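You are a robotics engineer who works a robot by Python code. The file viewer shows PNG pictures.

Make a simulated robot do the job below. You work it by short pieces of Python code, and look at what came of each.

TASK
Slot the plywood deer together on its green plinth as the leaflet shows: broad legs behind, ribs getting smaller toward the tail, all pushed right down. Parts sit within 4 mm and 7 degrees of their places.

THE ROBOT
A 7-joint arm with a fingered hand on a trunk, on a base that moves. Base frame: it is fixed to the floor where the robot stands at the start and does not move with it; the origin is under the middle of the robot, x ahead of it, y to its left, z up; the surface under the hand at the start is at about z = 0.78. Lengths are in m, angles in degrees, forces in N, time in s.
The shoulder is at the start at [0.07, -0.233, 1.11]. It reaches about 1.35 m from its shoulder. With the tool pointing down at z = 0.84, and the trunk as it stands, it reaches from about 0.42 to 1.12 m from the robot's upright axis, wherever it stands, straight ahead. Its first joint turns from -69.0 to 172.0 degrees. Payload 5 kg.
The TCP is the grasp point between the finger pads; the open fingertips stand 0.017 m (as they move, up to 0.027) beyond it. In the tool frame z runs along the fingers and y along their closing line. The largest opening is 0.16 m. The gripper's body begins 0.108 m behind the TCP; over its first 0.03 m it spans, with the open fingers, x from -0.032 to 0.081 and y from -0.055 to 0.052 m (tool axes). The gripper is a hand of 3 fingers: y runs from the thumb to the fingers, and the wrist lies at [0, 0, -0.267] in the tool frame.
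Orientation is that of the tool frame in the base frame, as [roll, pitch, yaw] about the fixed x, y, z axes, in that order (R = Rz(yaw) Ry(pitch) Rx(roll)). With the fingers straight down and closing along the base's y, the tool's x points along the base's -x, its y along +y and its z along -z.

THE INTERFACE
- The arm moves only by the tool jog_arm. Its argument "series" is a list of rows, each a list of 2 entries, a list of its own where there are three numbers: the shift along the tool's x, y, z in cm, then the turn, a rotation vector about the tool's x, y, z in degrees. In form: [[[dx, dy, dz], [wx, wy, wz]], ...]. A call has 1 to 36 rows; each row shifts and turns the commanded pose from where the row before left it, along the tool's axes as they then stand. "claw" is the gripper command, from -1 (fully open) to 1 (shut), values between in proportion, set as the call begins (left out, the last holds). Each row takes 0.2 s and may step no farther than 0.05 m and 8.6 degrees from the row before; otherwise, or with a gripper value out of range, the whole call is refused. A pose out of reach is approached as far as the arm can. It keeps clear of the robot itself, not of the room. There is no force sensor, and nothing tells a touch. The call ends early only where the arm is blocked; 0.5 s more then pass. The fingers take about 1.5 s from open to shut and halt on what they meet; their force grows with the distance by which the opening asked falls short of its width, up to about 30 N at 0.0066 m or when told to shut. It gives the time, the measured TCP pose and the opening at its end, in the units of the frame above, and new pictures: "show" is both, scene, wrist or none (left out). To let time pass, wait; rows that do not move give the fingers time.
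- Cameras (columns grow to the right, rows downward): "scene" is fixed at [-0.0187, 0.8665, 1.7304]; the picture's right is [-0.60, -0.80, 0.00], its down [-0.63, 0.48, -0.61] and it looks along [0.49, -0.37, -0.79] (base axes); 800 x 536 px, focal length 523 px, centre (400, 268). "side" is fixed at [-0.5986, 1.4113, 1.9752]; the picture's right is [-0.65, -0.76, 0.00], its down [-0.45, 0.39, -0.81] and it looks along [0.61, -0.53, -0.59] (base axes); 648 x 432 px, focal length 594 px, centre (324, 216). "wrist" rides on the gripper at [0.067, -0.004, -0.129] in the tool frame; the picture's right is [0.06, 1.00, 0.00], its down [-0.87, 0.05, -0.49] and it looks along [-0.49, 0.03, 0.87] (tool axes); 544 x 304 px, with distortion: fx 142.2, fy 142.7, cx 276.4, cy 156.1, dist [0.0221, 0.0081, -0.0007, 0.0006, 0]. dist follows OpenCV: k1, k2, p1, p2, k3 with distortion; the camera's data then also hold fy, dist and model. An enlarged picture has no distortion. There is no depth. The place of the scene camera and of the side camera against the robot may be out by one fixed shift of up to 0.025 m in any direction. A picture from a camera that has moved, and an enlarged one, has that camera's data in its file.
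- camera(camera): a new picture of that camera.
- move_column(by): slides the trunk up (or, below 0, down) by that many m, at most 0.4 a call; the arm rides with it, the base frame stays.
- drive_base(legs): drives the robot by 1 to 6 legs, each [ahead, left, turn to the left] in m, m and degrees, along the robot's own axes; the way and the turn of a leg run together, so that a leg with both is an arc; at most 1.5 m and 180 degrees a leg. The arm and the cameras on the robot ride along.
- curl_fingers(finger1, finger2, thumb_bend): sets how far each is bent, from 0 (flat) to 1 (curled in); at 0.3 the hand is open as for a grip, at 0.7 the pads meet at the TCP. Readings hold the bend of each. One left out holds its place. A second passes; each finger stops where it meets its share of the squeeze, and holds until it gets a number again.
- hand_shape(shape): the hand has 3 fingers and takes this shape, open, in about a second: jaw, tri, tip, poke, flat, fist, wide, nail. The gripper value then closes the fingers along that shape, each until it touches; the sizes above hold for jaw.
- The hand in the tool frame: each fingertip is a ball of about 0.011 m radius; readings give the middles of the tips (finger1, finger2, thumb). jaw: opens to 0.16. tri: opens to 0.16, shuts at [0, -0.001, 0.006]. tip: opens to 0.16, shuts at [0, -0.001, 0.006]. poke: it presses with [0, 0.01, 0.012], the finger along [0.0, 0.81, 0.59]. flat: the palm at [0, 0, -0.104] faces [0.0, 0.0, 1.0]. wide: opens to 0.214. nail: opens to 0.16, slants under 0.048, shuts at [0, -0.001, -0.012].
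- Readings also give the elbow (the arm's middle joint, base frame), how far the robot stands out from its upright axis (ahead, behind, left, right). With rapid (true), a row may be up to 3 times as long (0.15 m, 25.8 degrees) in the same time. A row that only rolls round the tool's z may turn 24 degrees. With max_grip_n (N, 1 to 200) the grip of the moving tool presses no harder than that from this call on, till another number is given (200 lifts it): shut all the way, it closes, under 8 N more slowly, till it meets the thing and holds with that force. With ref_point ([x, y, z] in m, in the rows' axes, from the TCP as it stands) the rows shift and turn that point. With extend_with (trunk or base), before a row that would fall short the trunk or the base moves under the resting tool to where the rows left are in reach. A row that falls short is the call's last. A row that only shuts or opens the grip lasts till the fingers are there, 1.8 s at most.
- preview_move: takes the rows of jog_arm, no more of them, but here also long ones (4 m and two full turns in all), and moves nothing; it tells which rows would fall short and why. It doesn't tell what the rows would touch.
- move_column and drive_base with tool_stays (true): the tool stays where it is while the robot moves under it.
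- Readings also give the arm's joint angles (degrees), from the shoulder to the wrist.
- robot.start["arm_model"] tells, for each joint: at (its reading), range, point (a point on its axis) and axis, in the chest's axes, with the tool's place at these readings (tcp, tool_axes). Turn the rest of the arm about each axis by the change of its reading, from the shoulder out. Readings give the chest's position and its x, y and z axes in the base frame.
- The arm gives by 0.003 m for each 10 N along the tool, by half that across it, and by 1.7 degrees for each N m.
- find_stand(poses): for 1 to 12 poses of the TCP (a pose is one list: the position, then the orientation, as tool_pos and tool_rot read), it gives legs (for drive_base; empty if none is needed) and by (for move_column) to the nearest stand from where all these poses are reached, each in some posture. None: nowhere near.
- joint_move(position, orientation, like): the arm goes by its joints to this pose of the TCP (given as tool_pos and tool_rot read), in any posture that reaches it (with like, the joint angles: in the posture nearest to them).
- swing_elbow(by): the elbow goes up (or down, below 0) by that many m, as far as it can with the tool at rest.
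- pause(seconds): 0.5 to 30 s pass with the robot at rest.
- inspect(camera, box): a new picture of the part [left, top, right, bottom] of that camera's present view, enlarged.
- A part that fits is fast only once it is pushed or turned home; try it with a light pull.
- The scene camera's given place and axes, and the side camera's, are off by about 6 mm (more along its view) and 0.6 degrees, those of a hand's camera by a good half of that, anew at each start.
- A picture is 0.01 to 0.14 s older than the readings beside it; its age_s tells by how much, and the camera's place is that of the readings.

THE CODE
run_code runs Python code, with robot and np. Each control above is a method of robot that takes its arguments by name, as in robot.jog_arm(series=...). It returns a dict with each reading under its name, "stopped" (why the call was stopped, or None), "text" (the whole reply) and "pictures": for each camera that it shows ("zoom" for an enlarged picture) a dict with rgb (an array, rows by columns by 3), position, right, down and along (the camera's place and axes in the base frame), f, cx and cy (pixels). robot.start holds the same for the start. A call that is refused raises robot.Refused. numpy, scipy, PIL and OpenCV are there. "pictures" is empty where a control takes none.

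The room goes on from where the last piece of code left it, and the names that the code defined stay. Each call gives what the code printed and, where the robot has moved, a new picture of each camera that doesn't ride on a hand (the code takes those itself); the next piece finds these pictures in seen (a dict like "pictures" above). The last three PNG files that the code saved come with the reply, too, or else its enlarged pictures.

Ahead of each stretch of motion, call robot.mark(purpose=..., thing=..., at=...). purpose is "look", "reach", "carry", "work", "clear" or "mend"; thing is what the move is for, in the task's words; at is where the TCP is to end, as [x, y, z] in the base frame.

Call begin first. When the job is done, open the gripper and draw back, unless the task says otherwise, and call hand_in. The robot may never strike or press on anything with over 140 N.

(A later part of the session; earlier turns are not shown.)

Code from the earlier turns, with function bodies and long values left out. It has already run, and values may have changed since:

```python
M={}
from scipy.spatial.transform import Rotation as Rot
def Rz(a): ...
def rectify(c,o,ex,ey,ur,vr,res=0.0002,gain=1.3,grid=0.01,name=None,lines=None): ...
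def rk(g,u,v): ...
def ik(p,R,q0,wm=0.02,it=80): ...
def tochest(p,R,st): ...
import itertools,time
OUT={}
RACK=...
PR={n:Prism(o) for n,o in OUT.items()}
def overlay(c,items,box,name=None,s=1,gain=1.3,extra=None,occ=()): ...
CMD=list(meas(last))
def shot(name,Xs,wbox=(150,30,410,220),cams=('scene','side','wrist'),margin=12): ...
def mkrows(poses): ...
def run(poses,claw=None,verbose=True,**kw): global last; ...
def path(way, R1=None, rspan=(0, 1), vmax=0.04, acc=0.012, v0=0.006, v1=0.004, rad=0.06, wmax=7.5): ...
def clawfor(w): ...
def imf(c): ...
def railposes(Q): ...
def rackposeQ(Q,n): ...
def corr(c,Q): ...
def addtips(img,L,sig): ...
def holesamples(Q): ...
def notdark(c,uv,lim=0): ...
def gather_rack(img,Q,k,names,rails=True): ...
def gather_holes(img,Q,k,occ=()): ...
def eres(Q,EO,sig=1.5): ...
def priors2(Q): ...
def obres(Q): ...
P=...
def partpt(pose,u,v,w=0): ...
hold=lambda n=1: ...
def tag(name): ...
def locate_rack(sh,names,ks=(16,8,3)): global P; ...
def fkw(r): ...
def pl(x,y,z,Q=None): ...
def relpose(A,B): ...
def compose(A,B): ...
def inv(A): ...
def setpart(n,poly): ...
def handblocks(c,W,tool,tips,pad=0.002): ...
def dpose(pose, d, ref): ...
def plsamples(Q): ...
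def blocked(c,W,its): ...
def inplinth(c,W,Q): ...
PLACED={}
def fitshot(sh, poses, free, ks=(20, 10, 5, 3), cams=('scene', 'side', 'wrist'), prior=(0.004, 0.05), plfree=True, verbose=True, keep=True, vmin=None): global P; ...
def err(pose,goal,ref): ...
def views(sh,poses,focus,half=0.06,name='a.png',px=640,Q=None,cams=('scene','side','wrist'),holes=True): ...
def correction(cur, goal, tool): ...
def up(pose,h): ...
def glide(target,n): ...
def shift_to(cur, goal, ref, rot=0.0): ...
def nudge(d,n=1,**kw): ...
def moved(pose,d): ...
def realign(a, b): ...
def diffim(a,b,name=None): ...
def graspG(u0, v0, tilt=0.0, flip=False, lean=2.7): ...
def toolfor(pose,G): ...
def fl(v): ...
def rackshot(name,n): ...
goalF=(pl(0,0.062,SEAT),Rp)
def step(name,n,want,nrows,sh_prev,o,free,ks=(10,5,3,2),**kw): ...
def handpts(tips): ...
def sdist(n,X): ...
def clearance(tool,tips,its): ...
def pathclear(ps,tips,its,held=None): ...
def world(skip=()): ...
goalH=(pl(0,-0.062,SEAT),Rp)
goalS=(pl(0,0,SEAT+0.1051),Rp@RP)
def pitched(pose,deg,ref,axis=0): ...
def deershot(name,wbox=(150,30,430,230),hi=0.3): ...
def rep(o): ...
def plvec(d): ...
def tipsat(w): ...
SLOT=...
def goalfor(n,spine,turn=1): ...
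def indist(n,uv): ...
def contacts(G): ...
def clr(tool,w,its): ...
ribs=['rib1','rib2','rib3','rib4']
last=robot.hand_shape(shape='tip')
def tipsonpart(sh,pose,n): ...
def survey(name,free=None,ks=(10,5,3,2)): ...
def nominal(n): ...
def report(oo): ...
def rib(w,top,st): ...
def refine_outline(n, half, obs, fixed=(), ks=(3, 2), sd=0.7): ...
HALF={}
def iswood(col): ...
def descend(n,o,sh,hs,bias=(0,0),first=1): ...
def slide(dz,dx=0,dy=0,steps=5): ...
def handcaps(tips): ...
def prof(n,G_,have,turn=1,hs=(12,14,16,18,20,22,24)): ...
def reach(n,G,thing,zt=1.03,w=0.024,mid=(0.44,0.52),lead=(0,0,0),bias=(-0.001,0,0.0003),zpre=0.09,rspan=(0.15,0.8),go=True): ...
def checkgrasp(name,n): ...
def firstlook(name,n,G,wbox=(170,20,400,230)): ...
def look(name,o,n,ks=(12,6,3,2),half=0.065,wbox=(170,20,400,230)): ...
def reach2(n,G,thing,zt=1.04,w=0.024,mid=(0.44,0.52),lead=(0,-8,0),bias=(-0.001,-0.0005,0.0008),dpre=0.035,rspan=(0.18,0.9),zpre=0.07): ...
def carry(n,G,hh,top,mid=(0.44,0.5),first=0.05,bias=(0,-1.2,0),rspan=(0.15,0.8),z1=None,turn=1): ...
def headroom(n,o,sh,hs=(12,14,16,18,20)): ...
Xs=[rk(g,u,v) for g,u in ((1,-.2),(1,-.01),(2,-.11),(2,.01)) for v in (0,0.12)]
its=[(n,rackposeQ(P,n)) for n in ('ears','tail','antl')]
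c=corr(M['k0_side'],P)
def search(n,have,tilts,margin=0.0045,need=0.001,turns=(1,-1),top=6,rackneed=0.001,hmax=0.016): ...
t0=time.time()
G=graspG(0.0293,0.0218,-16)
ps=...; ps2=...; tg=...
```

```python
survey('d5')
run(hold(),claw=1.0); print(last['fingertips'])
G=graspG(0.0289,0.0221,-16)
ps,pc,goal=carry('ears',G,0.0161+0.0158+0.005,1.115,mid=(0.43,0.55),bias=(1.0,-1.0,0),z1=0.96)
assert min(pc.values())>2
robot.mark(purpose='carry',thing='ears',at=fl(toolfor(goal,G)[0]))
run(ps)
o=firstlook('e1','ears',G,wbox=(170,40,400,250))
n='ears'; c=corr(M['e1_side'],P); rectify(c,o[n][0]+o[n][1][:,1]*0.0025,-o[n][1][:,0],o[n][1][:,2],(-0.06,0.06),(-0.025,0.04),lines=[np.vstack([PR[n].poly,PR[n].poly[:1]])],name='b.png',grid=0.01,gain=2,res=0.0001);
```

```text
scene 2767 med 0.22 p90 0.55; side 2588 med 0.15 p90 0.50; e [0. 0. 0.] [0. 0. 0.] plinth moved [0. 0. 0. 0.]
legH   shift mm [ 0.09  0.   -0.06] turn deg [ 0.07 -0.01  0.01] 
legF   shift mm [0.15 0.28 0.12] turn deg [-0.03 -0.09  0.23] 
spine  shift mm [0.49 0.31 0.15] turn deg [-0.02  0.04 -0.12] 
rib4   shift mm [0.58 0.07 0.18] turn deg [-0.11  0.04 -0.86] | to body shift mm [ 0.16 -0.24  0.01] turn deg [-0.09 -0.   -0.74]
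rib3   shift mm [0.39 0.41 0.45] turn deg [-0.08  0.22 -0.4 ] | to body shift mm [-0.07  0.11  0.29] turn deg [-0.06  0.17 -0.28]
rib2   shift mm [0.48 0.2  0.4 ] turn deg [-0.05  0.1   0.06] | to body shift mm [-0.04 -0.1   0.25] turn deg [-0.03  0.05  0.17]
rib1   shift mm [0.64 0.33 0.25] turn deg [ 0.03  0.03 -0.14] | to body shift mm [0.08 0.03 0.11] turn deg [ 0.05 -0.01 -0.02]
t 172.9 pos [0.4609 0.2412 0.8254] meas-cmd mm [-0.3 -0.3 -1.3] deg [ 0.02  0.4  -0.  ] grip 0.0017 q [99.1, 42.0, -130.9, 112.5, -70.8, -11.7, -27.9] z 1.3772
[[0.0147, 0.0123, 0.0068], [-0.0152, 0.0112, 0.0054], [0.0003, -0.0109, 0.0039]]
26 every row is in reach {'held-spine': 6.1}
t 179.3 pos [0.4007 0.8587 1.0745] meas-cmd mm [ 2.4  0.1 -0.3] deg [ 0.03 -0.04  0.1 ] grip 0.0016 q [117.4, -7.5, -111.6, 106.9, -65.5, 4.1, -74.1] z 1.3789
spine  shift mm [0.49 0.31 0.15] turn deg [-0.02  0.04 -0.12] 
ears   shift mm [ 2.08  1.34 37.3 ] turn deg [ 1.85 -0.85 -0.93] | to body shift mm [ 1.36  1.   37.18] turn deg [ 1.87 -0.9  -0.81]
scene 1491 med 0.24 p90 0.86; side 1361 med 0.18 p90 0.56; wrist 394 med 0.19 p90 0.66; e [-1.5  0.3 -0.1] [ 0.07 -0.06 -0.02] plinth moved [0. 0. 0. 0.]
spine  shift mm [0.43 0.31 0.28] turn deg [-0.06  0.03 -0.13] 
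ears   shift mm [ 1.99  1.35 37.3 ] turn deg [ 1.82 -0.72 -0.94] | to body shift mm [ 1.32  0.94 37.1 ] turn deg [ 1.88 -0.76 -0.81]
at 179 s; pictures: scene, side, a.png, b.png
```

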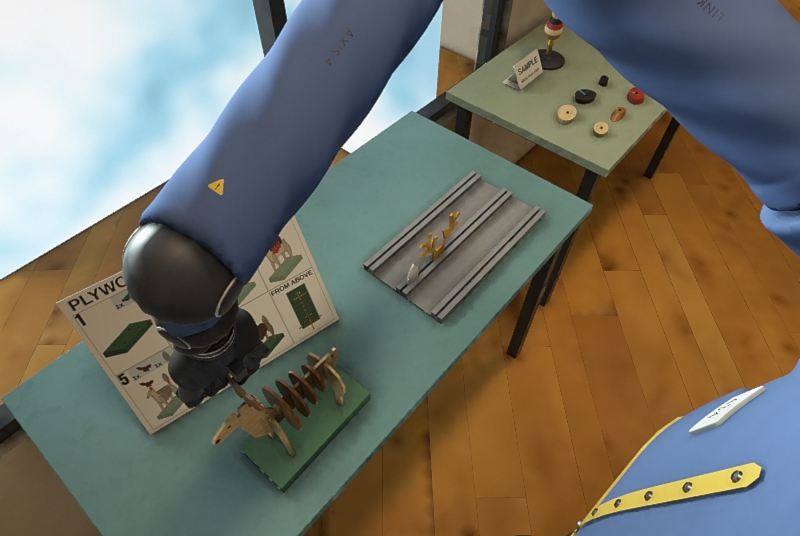

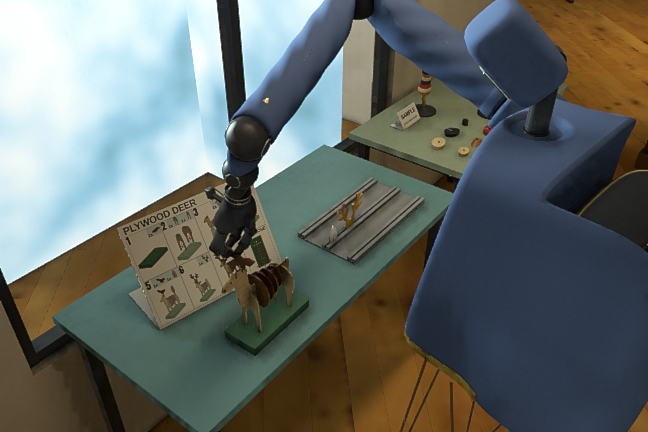

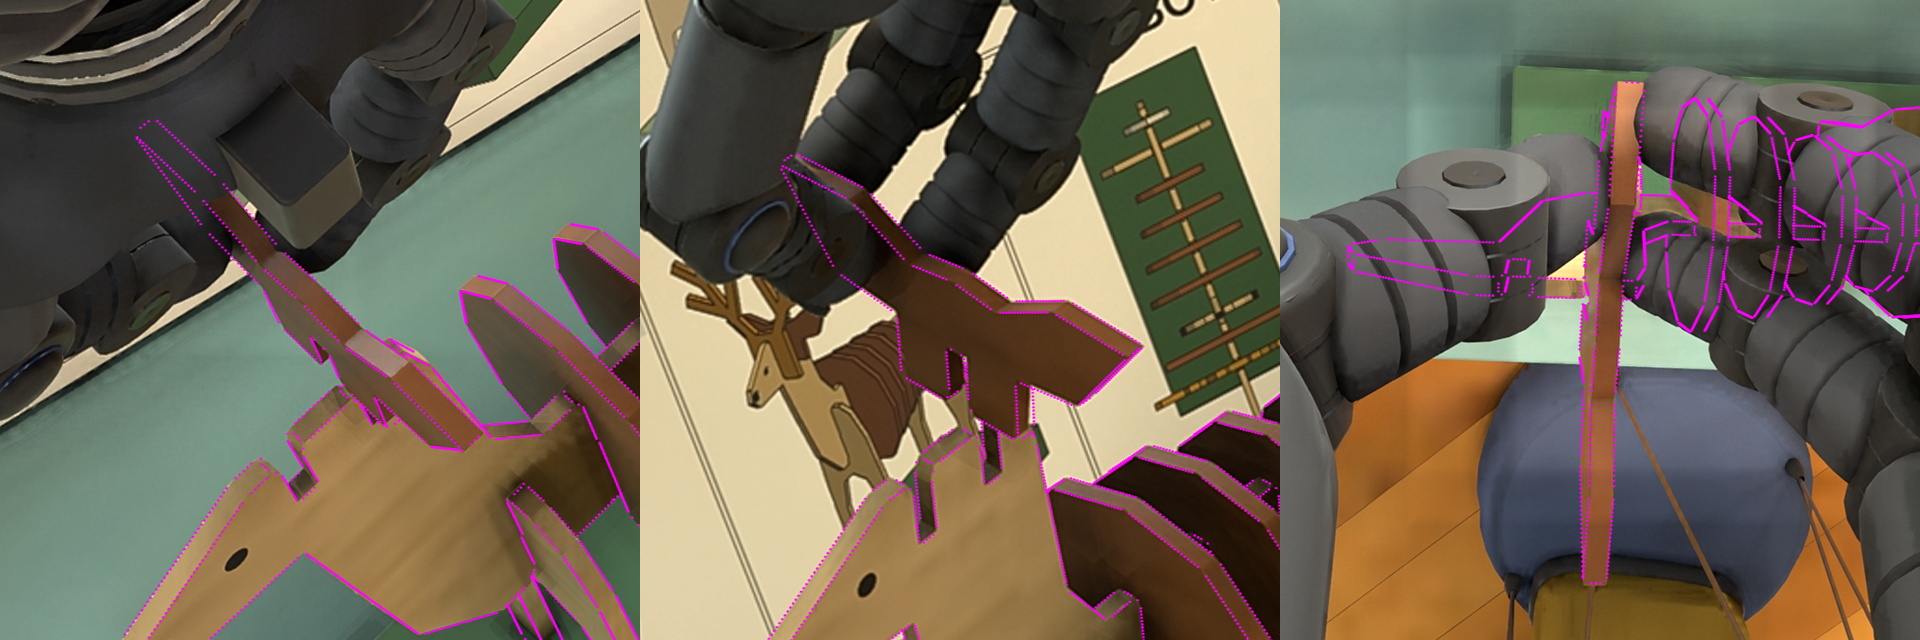

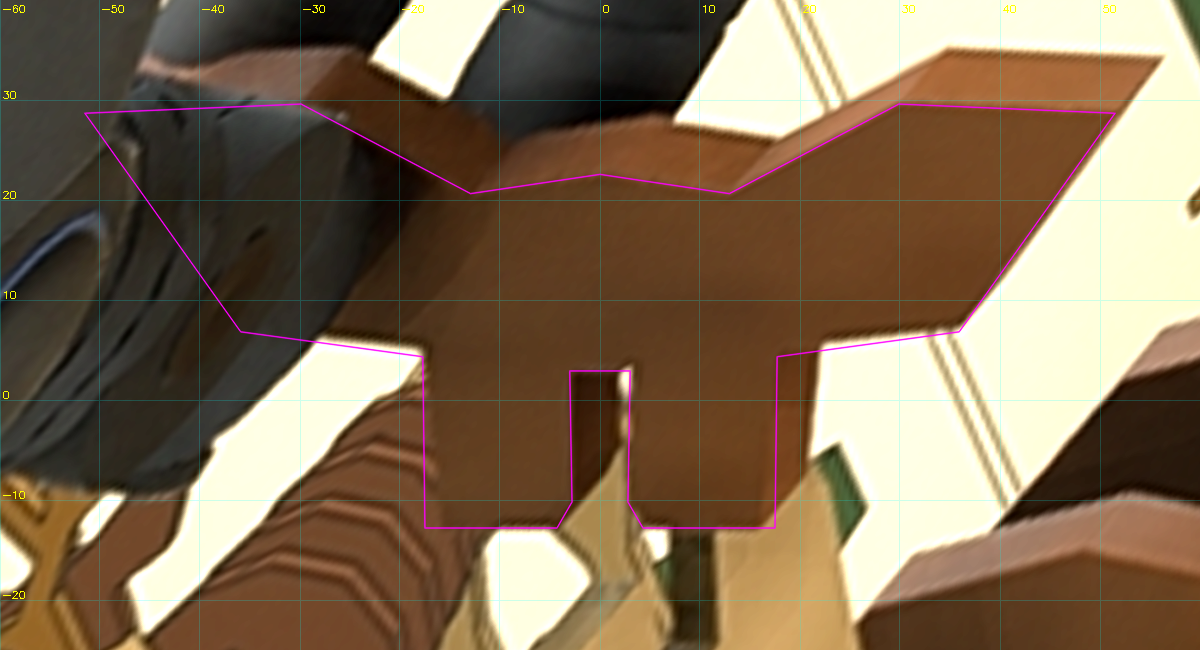

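```python
headroom('ears',o,'e1',hs=(0,2,4))
o=descend('ears',o,'e1',[34.5,32,28,23,19],first=2,bias=(0,0))
o=look('e2',o,'ears',wbox=(170,40,400,250))
```

```text
h 0 [{'spine': 2.3}, {'spine': 3.7}]
 h 2 [{'spine': 2.4}, {'spine': 3.9}]
 h 4 [{'spine': 2.6}, {'spine': 4.1}]
t 180.7 pos [0.3974 0.8589 1.0554] meas-cmd mm [ 0.1  0.3 -0.9] deg [0.23 0.14 0.13] grip 0.0016 q [116.3, -9.0, -112.7, 105.7, -65.7, 4.5, -75.5] z 1.3789
scene 2930 med 0.21 p90 0.64; side 2716 med 0.16 p90 0.50; wrist 501 med 0.19 p90 0.61; e [-1.2 -0.8  1.9] [-0.08 -0.09 -0.07] plinth moved [0. 0. 0. 0.]
spine  shift mm [0.43 0.4  0.28] turn deg [-0.06  0.03 -0.13] 
ears   shift mm [-0.16  0.24 19.6 ] turn deg [-0.02  0.33  0.02] | to body shift mm [-0.82 -0.24 19.4 ] turn deg [0.04 0.3  0.15]
hand clearance mm {'spine': 10.1}
at 181 s; pictures: scene, side, a.png
```

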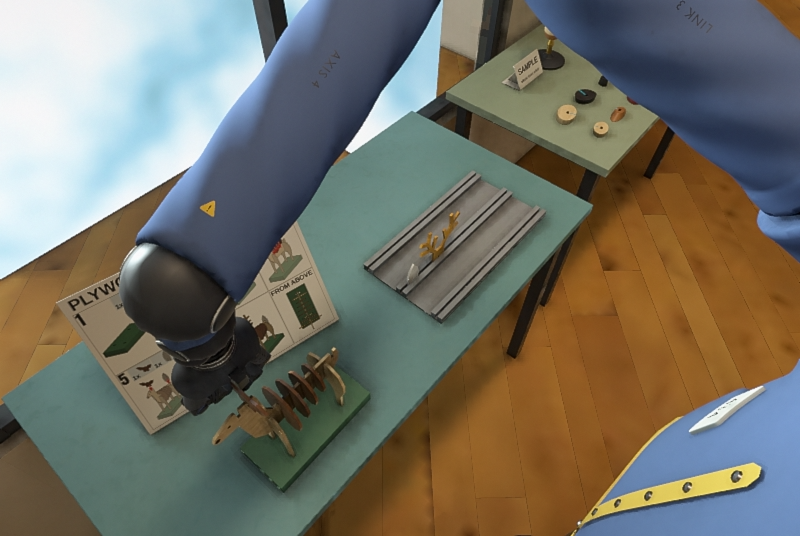

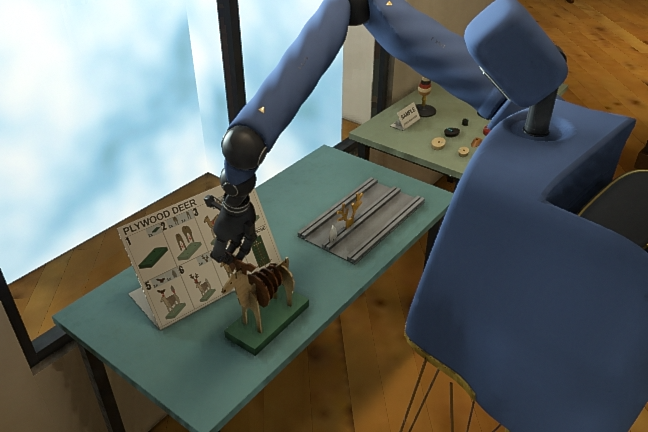

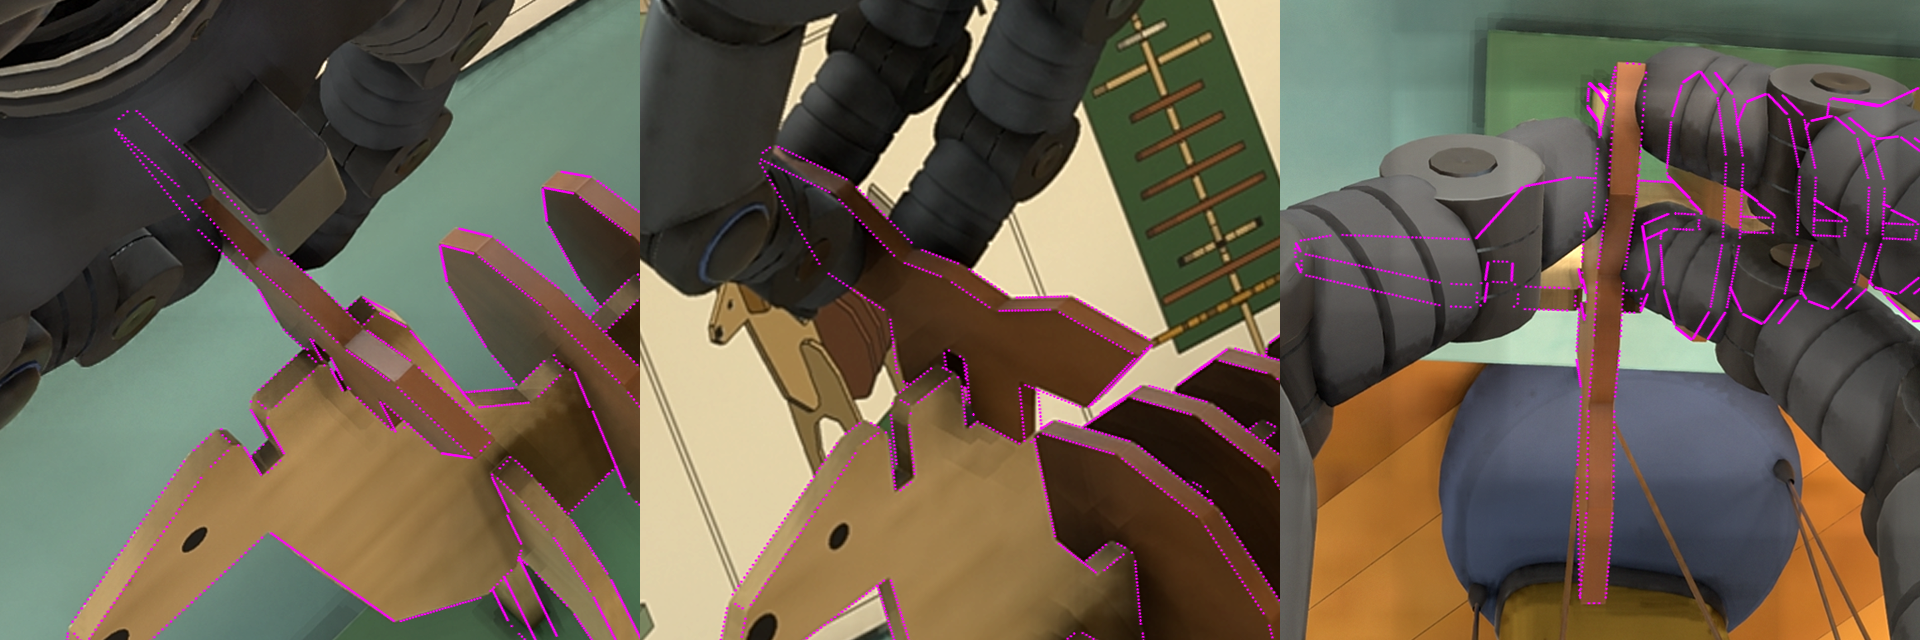

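```python
robot.mark(purpose='work',thing='ears: push right down',at=fl(CMD[0]-[0,0,0.0194]))
slide(-19.6,0.7,0.15,7); o['ears']=goalfor('ears',o['spine'])
o=look('e3',o,'ears',wbox=(170,40,400,250))
```

```text
t 182.4 pos [0.3983 0.8582 1.0365] meas-cmd mm [ 0.4 -0.7 -0.2] deg [0.23 0.14 0.23] grip 0.0016 q [115.3, -9.6, -114.2, 105.4, -64.7, 3.2, -75.3] z 1.3786
scene 2848 med 0.22 p90 0.63; side 2528 med 0.15 p90 0.52; wrist 535 med 0.19 p90 0.70; e [-2.2 -2.3  0.7] [-0.18 -0.09  0.1 ] plinth moved [0. 0. 0. 0.]
spine  shift mm [0.21 0.13 0.47] turn deg [-0.05 -0.17 -0.02] 
ears   shift mm [-0.01 -0.14  0.82] turn deg [0.   0.57 0.04] | to body shift mm [ 0.01 -0.36  0.42] turn deg [0.06 0.74 0.06]
hand clearance mm {'spine': 0.8}
at 182 s; pictures: scene, side, a.png
```

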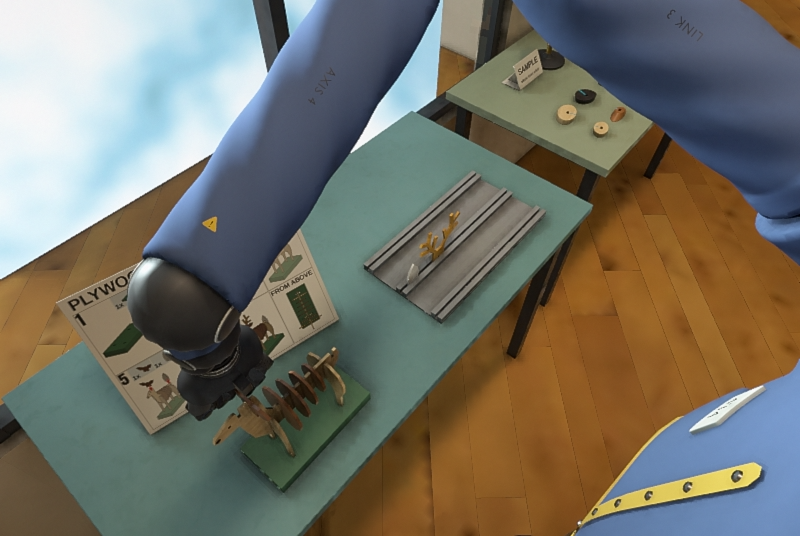

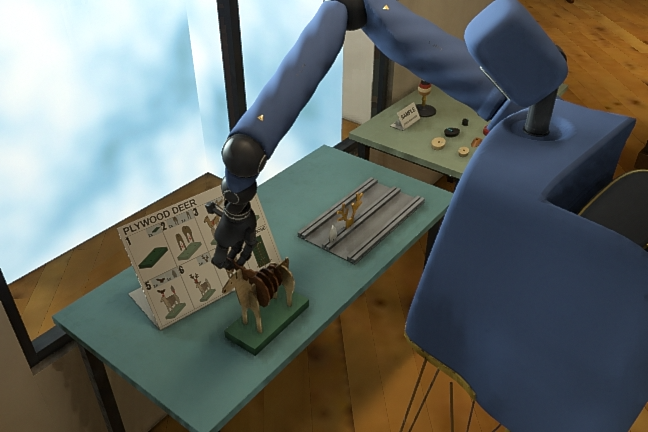

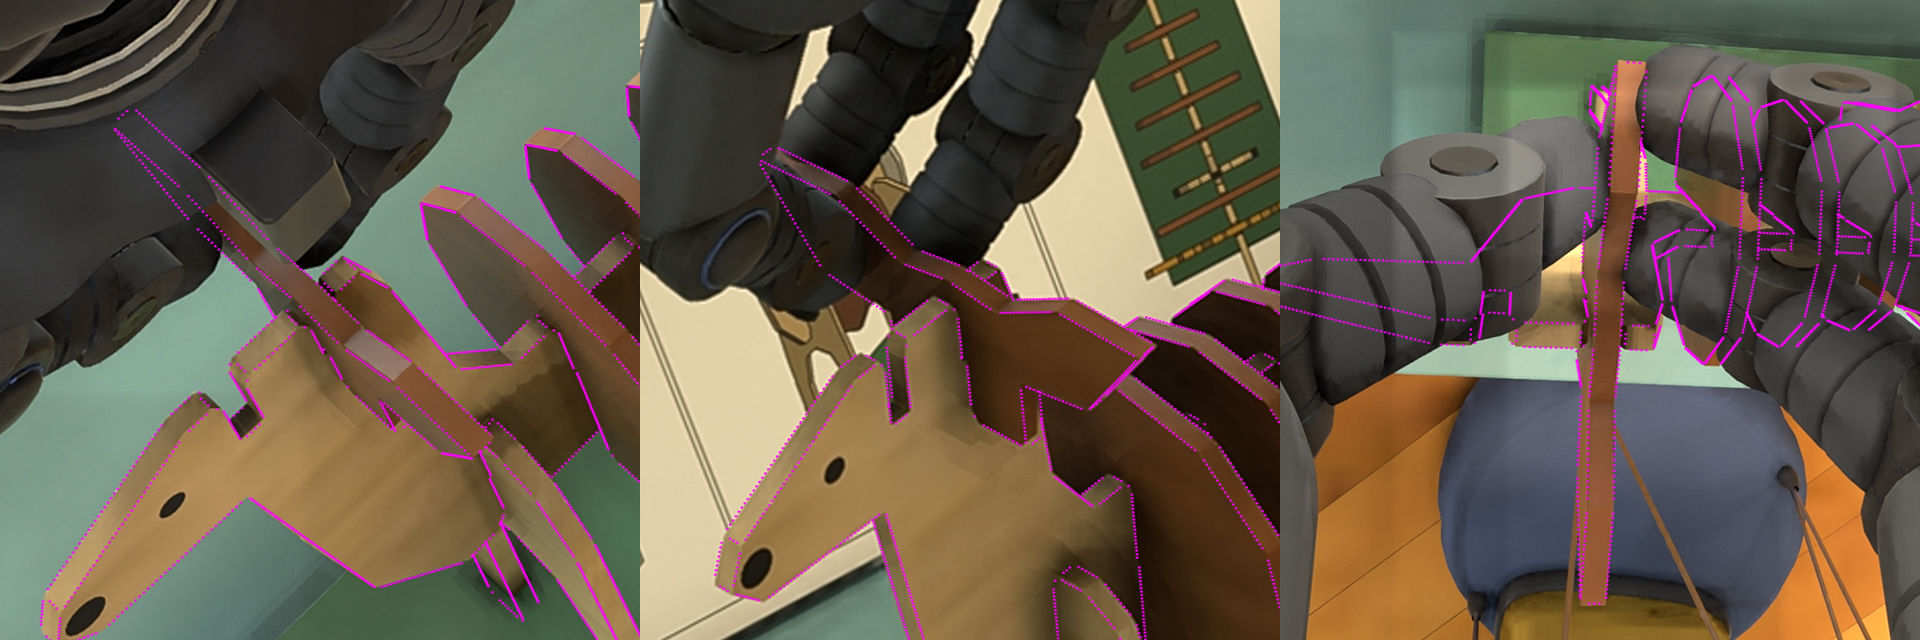

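```python
PLACED.update(o)
robot.mark(purpose='clear',thing='ears',at=fl(CMD[0]+[0,0,0.05]))
nudge([0.5,0,0.3],2,claw=clawfor(0.024)); print(last['fingertips'])
G=graspG(0,0.0335); print(indist('tail',contacts(G))*1000); prof('tail',G,ribs+['ears'],hs=(0,2,4,6))
tg=toolfor(rackposeQ(P,'tail'),G); tp=tg[0]+np.array([-0.0008,-0.0006,0.0008]); Rr=Rz(P['rack'][3])
ps=path([np.r_[CMD[0][:2],1.085]+plvec([6,0,0]),np.r_[0.45,0.6,1.06],tp+Rr@np.array([0,0.012,0.09]),tp],tg[1],rspan=(0.12,0.78),rad=[0.025,0.12,0.04],acc=0.008,v1=0.002)
print(len(ps),robot.preview_move(series=mkrows(ps[:36]))['text'].split('\n')[0])
pc=pathclear(ps,last['fingertips'],world()); print({k:v for k,v in pc.items() if v<20})
print('closed in rack',clearance(tg,tipsat(None),[('antl',rackposeQ(P,'antl'))]))
```

```text
t 183.9 pos [0.3985 0.8584 1.037 ] meas-cmd mm [ 0.1 -0.6  0. ] deg [0.25 0.04 0.23] grip 0.0245 q [115.3, -9.6, -114.2, 105.4, -64.7, 3.3, -75.3] z 1.3785
[[0.0137, 0.0231, 0.0063], [-0.0146, 0.0235, 0.006], [-0.0002, -0.0239, 0.0058]]
[-0.606  -0.5405 13.2836]
tail margins [-0.6 -0.5 13.3]
 h 0 [{'spine': -2.2, 'legH': 5.1}, {'spine': -2.5, 'legH': 3.7}]
 h 2 [{'spine': -0.2, 'legH': 7.1}, {'spine': -1.5, 'legH': 5.7}]
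 h 4 [{'spine': 1.8}, {'spine': 0.5, 'legH': 7.6}]
 h 6 [{'spine': 3.8}, {'spine': 2.5}]
23 every row is in reach
{'spine': 9.3, 'tail': 9.8, 'ears': 9.0, 'antl': 14.1}
closed in rack {'antl': 0.01418268171655637}
at 184 s; pictures: scene, side
```

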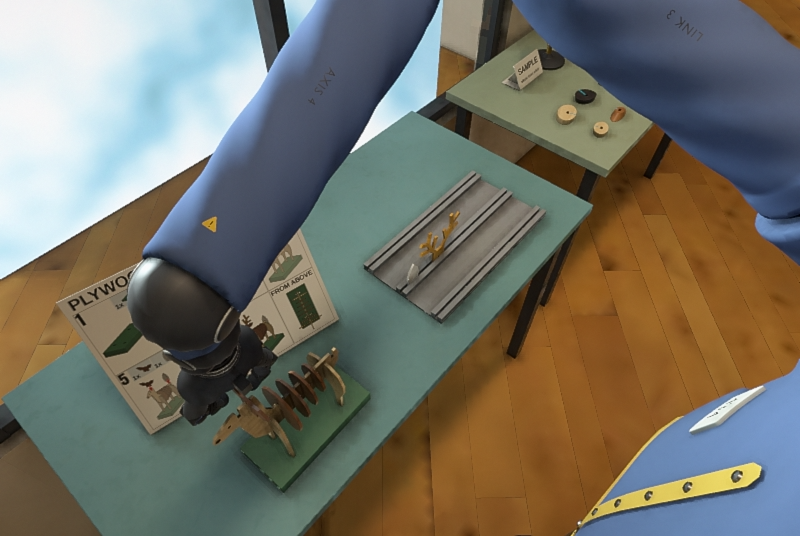

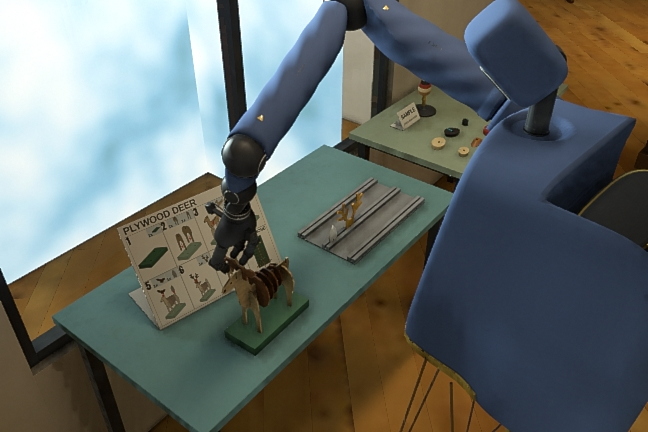

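```python
G=graspG(0,0.032); tg=toolfor(rackposeQ(P,'tail'),G); tp=tg[0]+np.array([-0.0008,-0.0006,0.0008])
ps=path([np.r_[CMD[0][:2],1.085]+plvec([6,0,0]),np.r_[0.45,0.6,1.06],tp+Rr@np.array([0,0.012,0.09]),tp],tg[1],rspan=(0.12,0.78),rad=[0.025,0.12,0.04],acc=0.008,v1=0.002)
robot.mark(purpose='reach',thing='tail',at=fl(tg[0]))
run(ps)
pt,Rt=checkgrasp('l0','tail')
survey('d6');
```

```text
t 189.0 pos [0.5295 0.4108 0.8376] meas-cmd mm [ 1.1 -1.   0.9] deg [-0.04  0.2   0.01] grip 0.0246 q [97.7, 33.7, -125.5, 102.7, -59.9, 1.9, -29.8] z 1.381
l0 n 1009 med 0.6 e mm/deg [-0.73 -0.35 -0.06] [-0.04  0.05  0.03]
true-cmd [ 0.3 -1.3  0.8]
tips in part frame mm [[15.5, -22.8, 33.5], [-12.8, -23.2, 33.8], [1.6, 24.2, 31.5]] margins [-1.1  1.6 12.9]
scene 3020 med 0.24 p90 0.57; side 2815 med 0.16 p90 0.50; e [0. 0. 0.] [0. 0. 0.] plinth moved [0. 0. 0. 0.]
legH   shift mm [ 0.08  0.05 -0.04] turn deg [ 0.02 -0.05  0.01] 
legF   shift mm [0.11 0.29 0.13] turn deg [-0.03 -0.09  0.24] 
spine  shift mm [0.39 0.31 0.17] turn deg [-0.04  0.06 -0.02] 
rib4   shift mm [0.57 0.04 0.16] turn deg [-0.12  0.01 -0.77] | to body shift mm [ 0.19 -0.27 -0.04] turn deg [-0.08 -0.05 -0.75]
rib3   shift mm [0.35 0.39 0.44] turn deg [-0.09  0.2  -0.28] | to body shift mm [-0.04  0.07  0.26] turn deg [-0.06  0.14 -0.26]
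rib2   shift mm [0.37 0.21 0.46] turn deg [-0.05  0.09  0.18] | to body shift mm [-0.02 -0.1   0.3 ] turn deg [-0.01  0.03  0.2 ]
rib1   shift mm [0.47 0.32 0.29] turn deg [ 0.02  0.05 -0.04] | to body shift mm [0.07 0.01 0.14] turn deg [ 0.06 -0.01 -0.02]
ears   shift mm [0.72 0.02 0.53] turn deg [-0.03 -0.04 -0.84] | to body shift mm [ 0.22 -0.35  0.41] turn deg [ 0.01 -0.1  -0.82]
at 189 s; pictures: scene, side, a.png
```

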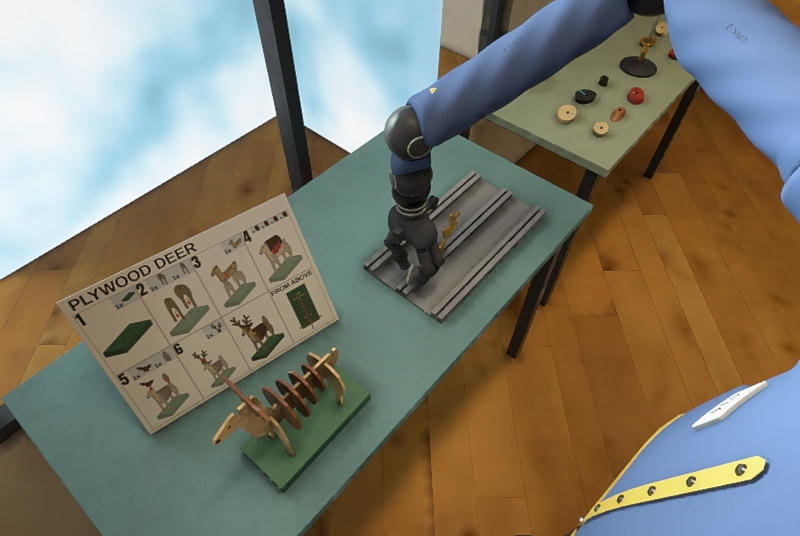

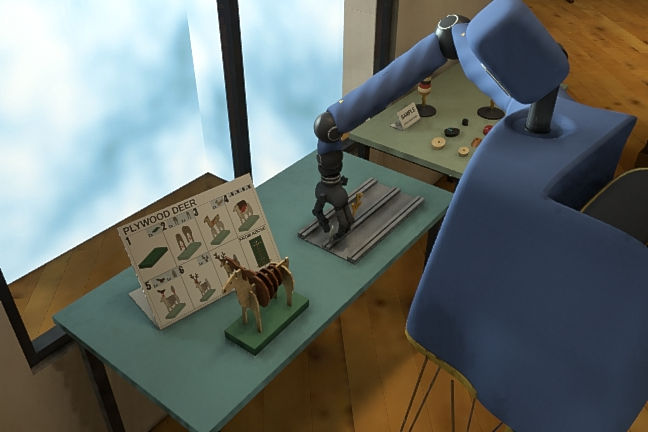

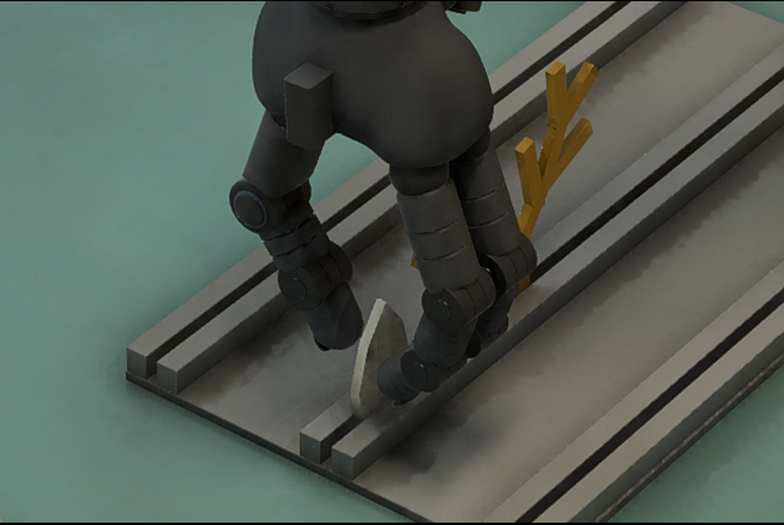

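```python
import inspect as _i
print(SLOT, RACK)
r=robot.camera(camera='scene'); from PIL import Image
Image.fromarray(r['pictures']['scene']['rgb']).resize((1600,1072),Image.LANCZOS).save('b.png')
r=robot.camera(camera='wrist')
Image.fromarray(r['pictures']['wrist']['rgb']).resize((1088,608),Image.LANCZOS).save('c.png')
```

```text
{'rib1': (-76.2, 19.2, 34.5), 'rib2': (-52.2, 19.2, 29.8), 'rib3': (-28.2, 19.2, 24.8), 'rib4': (-4.2, 19.2, 18.8), 'tail': (41.8, 27.2, 4.6), 'ears': (-120.2, 107.2, 3.0), 'antl': (-141, 105.1, 4.5)} {'legF': (0, 160.0), 'legH': (1, 149.7), 'spine': (0, -40.3), 'rib1': (1, 29.8), 'rib2': (2, -160.1), 'rib3': (2, 169.7), 'rib4': (2, 59.6), 'tail': (1, -175), 'ears': (2, -50.2), 'antl': (1, -83.2)}
at 189 s; pictures: b.png, c.png
```

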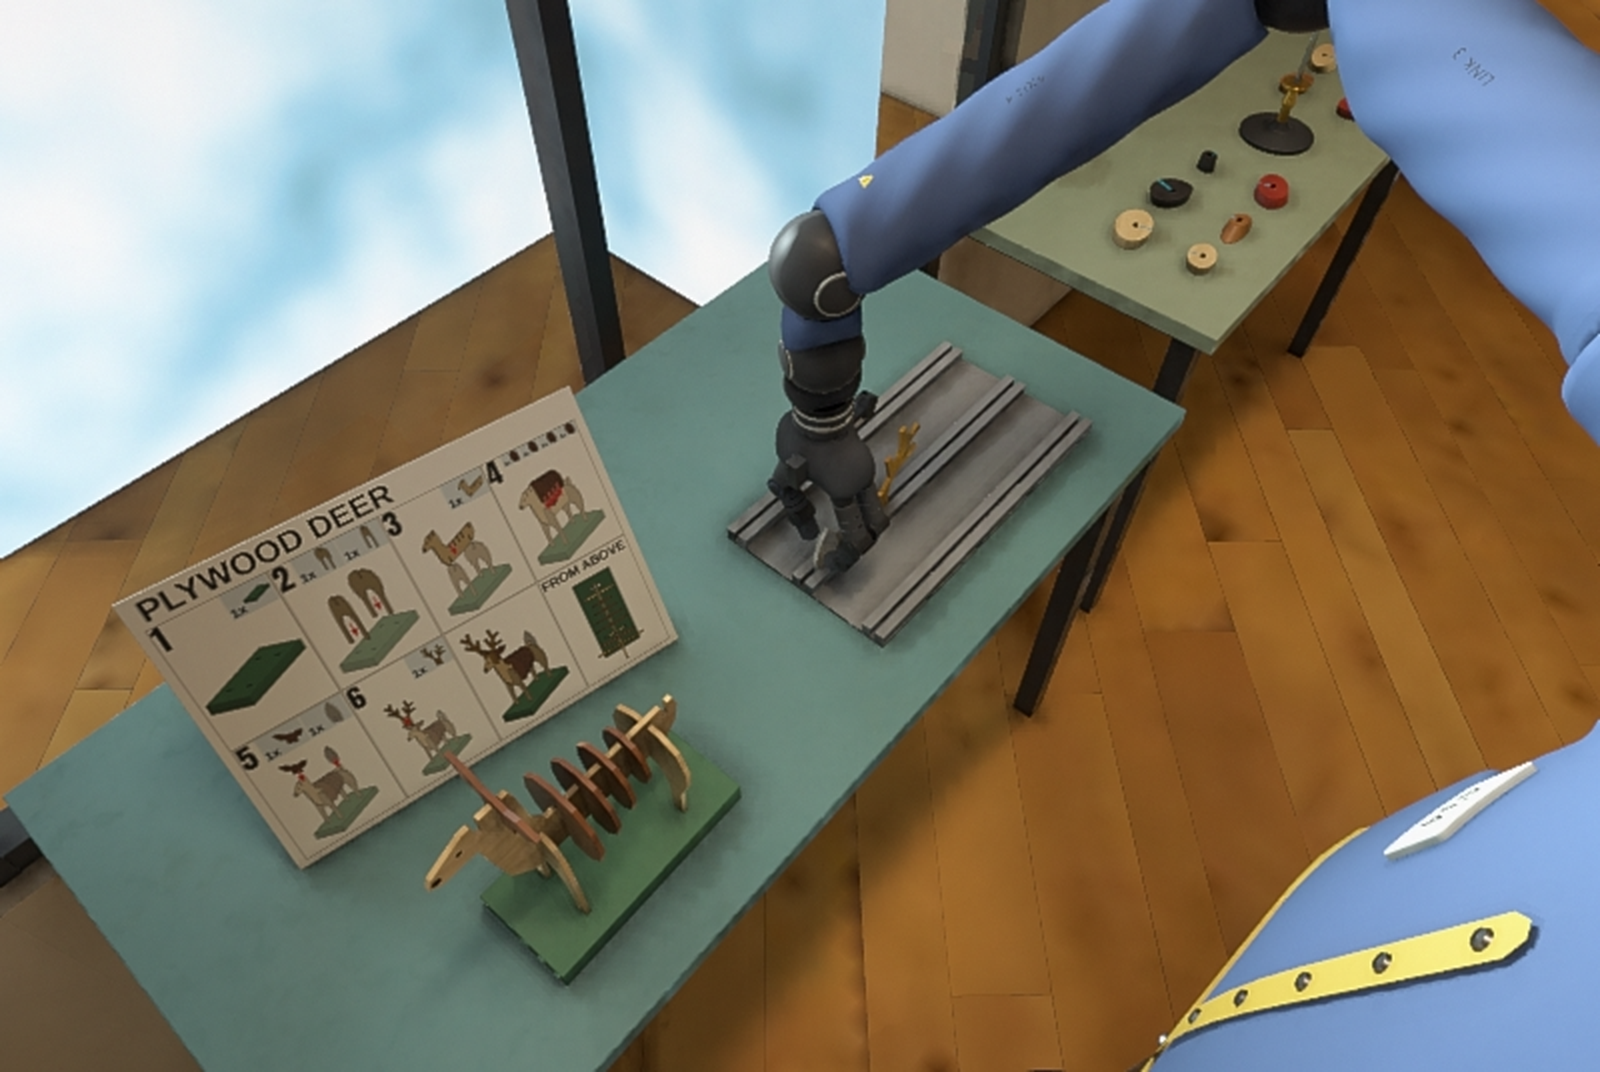

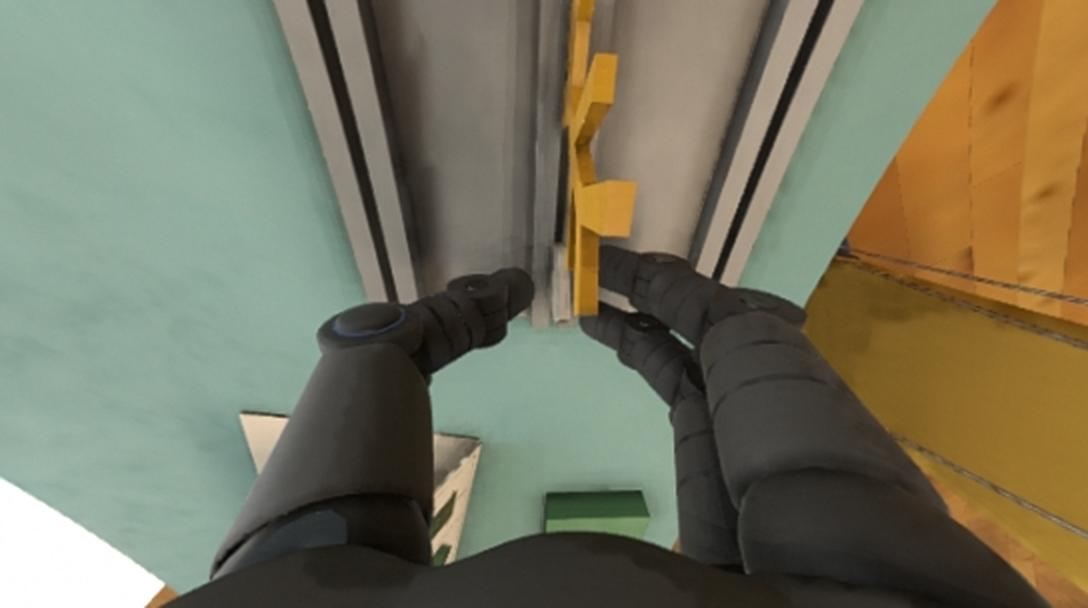

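```python
d=Rr@np.array([0,0.0013,-0.0009]) if np.shape(Rr)==(3,3) else None
print(d, Rr)
robot.mark(purpose='reach',thing='tail',at=[float(v) for v in CMD[0]+d])
run(glide((CMD[0]+d,CMD[1]),1),verbose=False)
run(hold(),claw=1.0)
checkgrasp('l1','tail')
print(last['opening'] if 'opening' in last else last.keys())
```

```text
[-0.0003  0.0013 -0.0009] [[ 0.9796 -0.201   0.    ]
 [ 0.201   0.9796  0.    ]
 [ 0.      0.      1.    ]]
t 191.3 pos [0.5282 0.4123 0.8352] meas-cmd mm [ 0.  -0.7 -0.6] deg [-0.04  0.2   0.01] grip 0.0027 q [97.5, 33.6, -125.4, 102.7, -59.8, 1.8, -29.7] z 1.381
l1 n 884 med 0.65 e mm/deg [ 1.1  -0.1   0.85] [-0.08 -0.02  0.02]
true-cmd [ 1.1 -0.8  0.2]
tips in part frame mm [[15.0, -9.9, 31.7], [-14.9, -9.5, 31.7], [0.3, 12.8, 31.9]] margins [-0.2  0.1 14.1]
dict_keys(['stopped', 'text', 'clock', 'tool_pos', 'tool_rot', 'grip_width', 'shape', 'bend', 'fingertips', 'joint angles', 'elbow', "joints allow a turn about the tool's z of", 'trunk travel left (down, up)', 'robot x, y, heading', 'stands out', 'chest position', 'chest axes', 'pictures'])
at 191 s; pictures: scene, side, a.png
```

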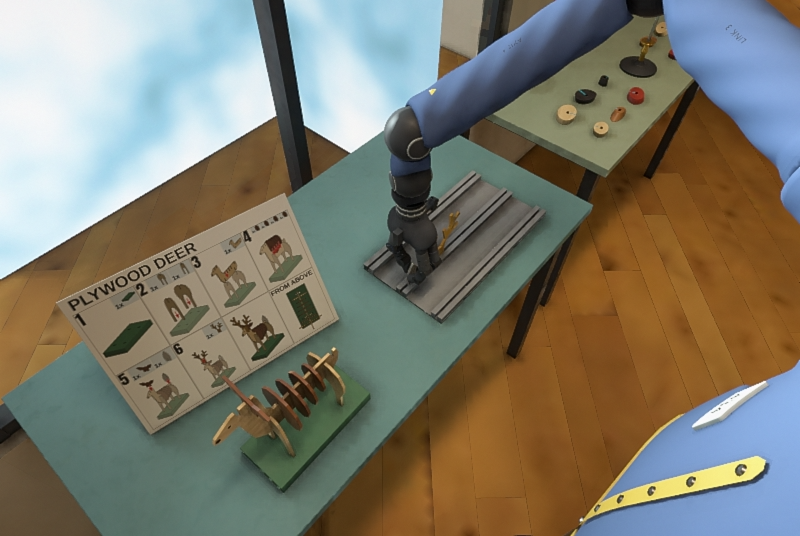

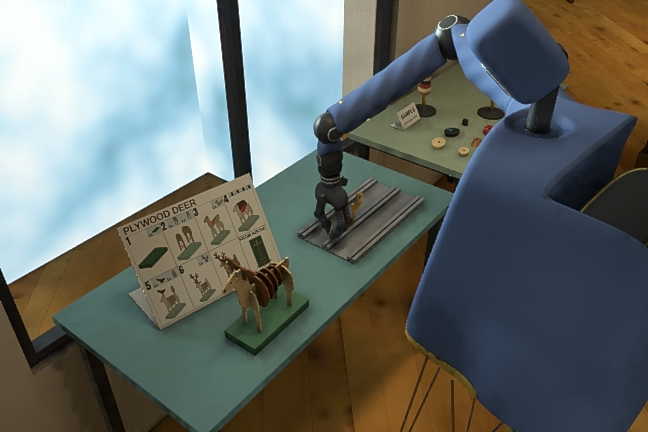

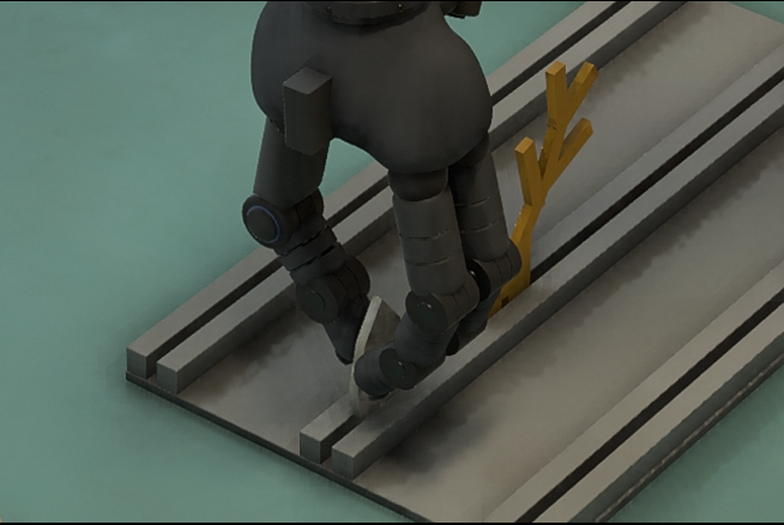

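```python
G=graspG(0,0.0318); n='tail'
hh=0.0161+0.0176+0.005
goal=goalfor(n,PLACED['spine']); hov=toolfor(moved(up(goal,hh),(0,-1.2,0)),G)
print(hov[0], Rot.from_matrix(hov[1]).as_euler('xyz',degrees=True), Rot.from_matrix(CMD[1]).as_euler('xyz',degrees=True))
top=hov[0][2]+0.04
w1=CMD[0]+Rr@np.array([0,0.034,0.075])
ps=path([w1,np.r_[0.47,0.55,top],np.r_[hov[0][:2],top],hov[0]],hov[1],rspan=(0.2,0.8),rad=[0.04,0.1,0.03],v0=0.004,v1=0.002,acc=0.008)
pv=robot.preview_move(series=mkrows(ps[:36]))['text'].split('\n')[0]
print(len(ps),pv,pathclear(ps,last['fingertips'],world([n])[:-6],held=(n,G)))
print(pathclear(ps[3:],last['fingertips'],world([n])[-6:],held=(n,G)))
for p in ps: print(np.round(p[0],3))
prof('tail',G,ribs+['ears'],hs=(0,2,4,6,8,12,20))
```

```text
[0.4059 0.6941 1.005 ] [177.2631   0.0565  12.7051] [177.3      0.     -78.4067]
21 every row is in reach {'legH': 24.0, 'spine': 24.0, 'rib4': 25.8, 'antl': 12.5, 'held-legH': 20.4, 'held-spine': 5.8, 'held-antl': 20.5}
{'rail': 24.0, 'held-rail': 5.2}
[0.528 0.416 0.843]
[0.526 0.423 0.858]
[0.524 0.432 0.879]
[0.52  0.447 0.907]
[0.512 0.465 0.935]
[0.505 0.479 0.954]
[0.499 0.491 0.969]
[0.493 0.503 0.983]
[0.488 0.514 0.996]
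[0.482 0.526 1.007]
[0.476 0.538 1.017]
[0.47  0.552 1.026]
[0.463 0.567 1.034]
[0.455 0.583 1.04 ]
[0.447 0.603 1.044]
[0.436 0.627 1.045]
[0.421 0.659 1.045]
[0.41  0.685 1.041]
[0.406 0.694 1.024]
[0.406 0.694 1.01 ]
[0.406 0.694 1.005]
tail margins [-0.1 -0.1 14.2]
 h 0 [{'spine': -2.5, 'legH': 3.5}, {'spine': -2.5, 'legH': 2.0}]
 h 2 [{'spine': -1.9, 'legH': 5.4}, {'spine': -2.5, 'legH': 4.0}]
 h 4 [{'spine': 0.1, 'legH': 7.4}, {'spine': -1.2, 'legH': 6.0}]
 h 6 [{'spine': 2.1}, {'spine': 0.8, 'legH': 7.9}]
 h 8 [{'spine': 4.1}, {'spine': 2.8}]
 h 12 [{}, {'spine': 6.8}]
 h 20 [{}, {}]
at 191 s; pictures: scene, side
```

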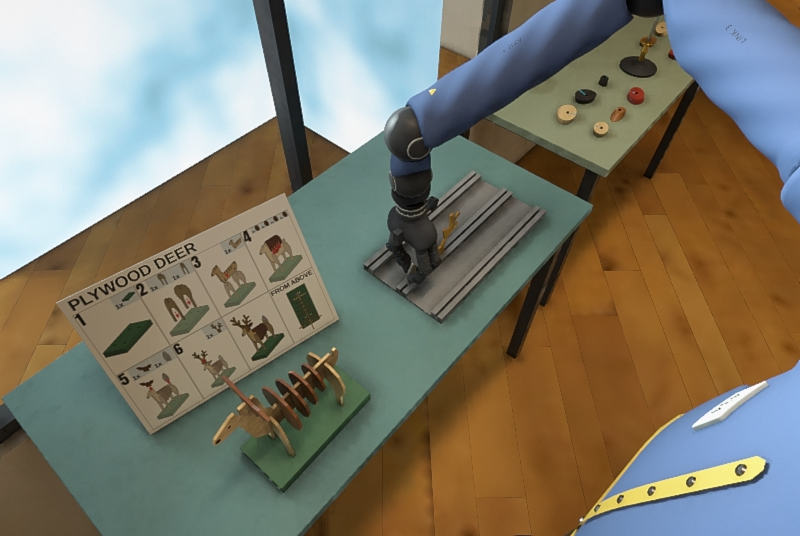

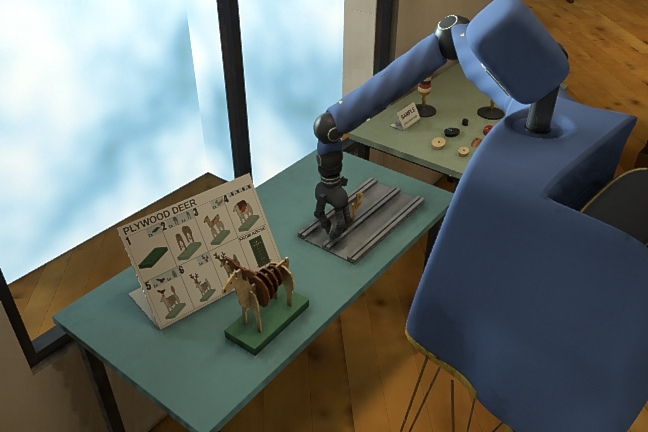

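```python
robot.mark(purpose='carry',thing='tail',at=[float(v) for v in toolfor(goal,G)[0]])
run(ps)
o=firstlook('l2','tail',G,wbox=(170,40,400,250))
```

```text
t 195.8 pos [0.406  0.693  1.0038] meas-cmd mm [ 0.1 -1.1 -1.2] deg [-0.14  0.32  0.1 ] grip 0.0027 q [112.1, 7.6, -118.4, 112.5, -61.7, 11.4, -85.9] z 1.379
spine  shift mm [0.39 0.31 0.17] turn deg [-0.04  0.06 -0.02] 
tail   shift mm [ 1.02 -1.81 40.28] turn deg [-0.03 -0.44 -1.37] | to body shift mm [ 0.65 -2.13 40.05] turn deg [ 0.01 -0.5  -1.35]
scene 1330 med 0.21 p90 0.78; side 1243 med 0.18 p90 0.55; wrist 1800 med 0.30 p90 0.85; e [ 0.4 -0.6  1.9] [-0.21  0.15 -0.03] plinth moved [0. 0. 0. 0.]
spine  shift mm [0.33 0.21 0.21] turn deg [-0.08  0.12 -0.01] 
tail   shift mm [ 0.98 -1.54 41.03] turn deg [-0.09  0.36 -0.26] | to body shift mm [ 0.64 -1.76 40.71] turn deg [-0.02  0.24 -0.25]
at 196 s; pictures: scene, side, a.png
```

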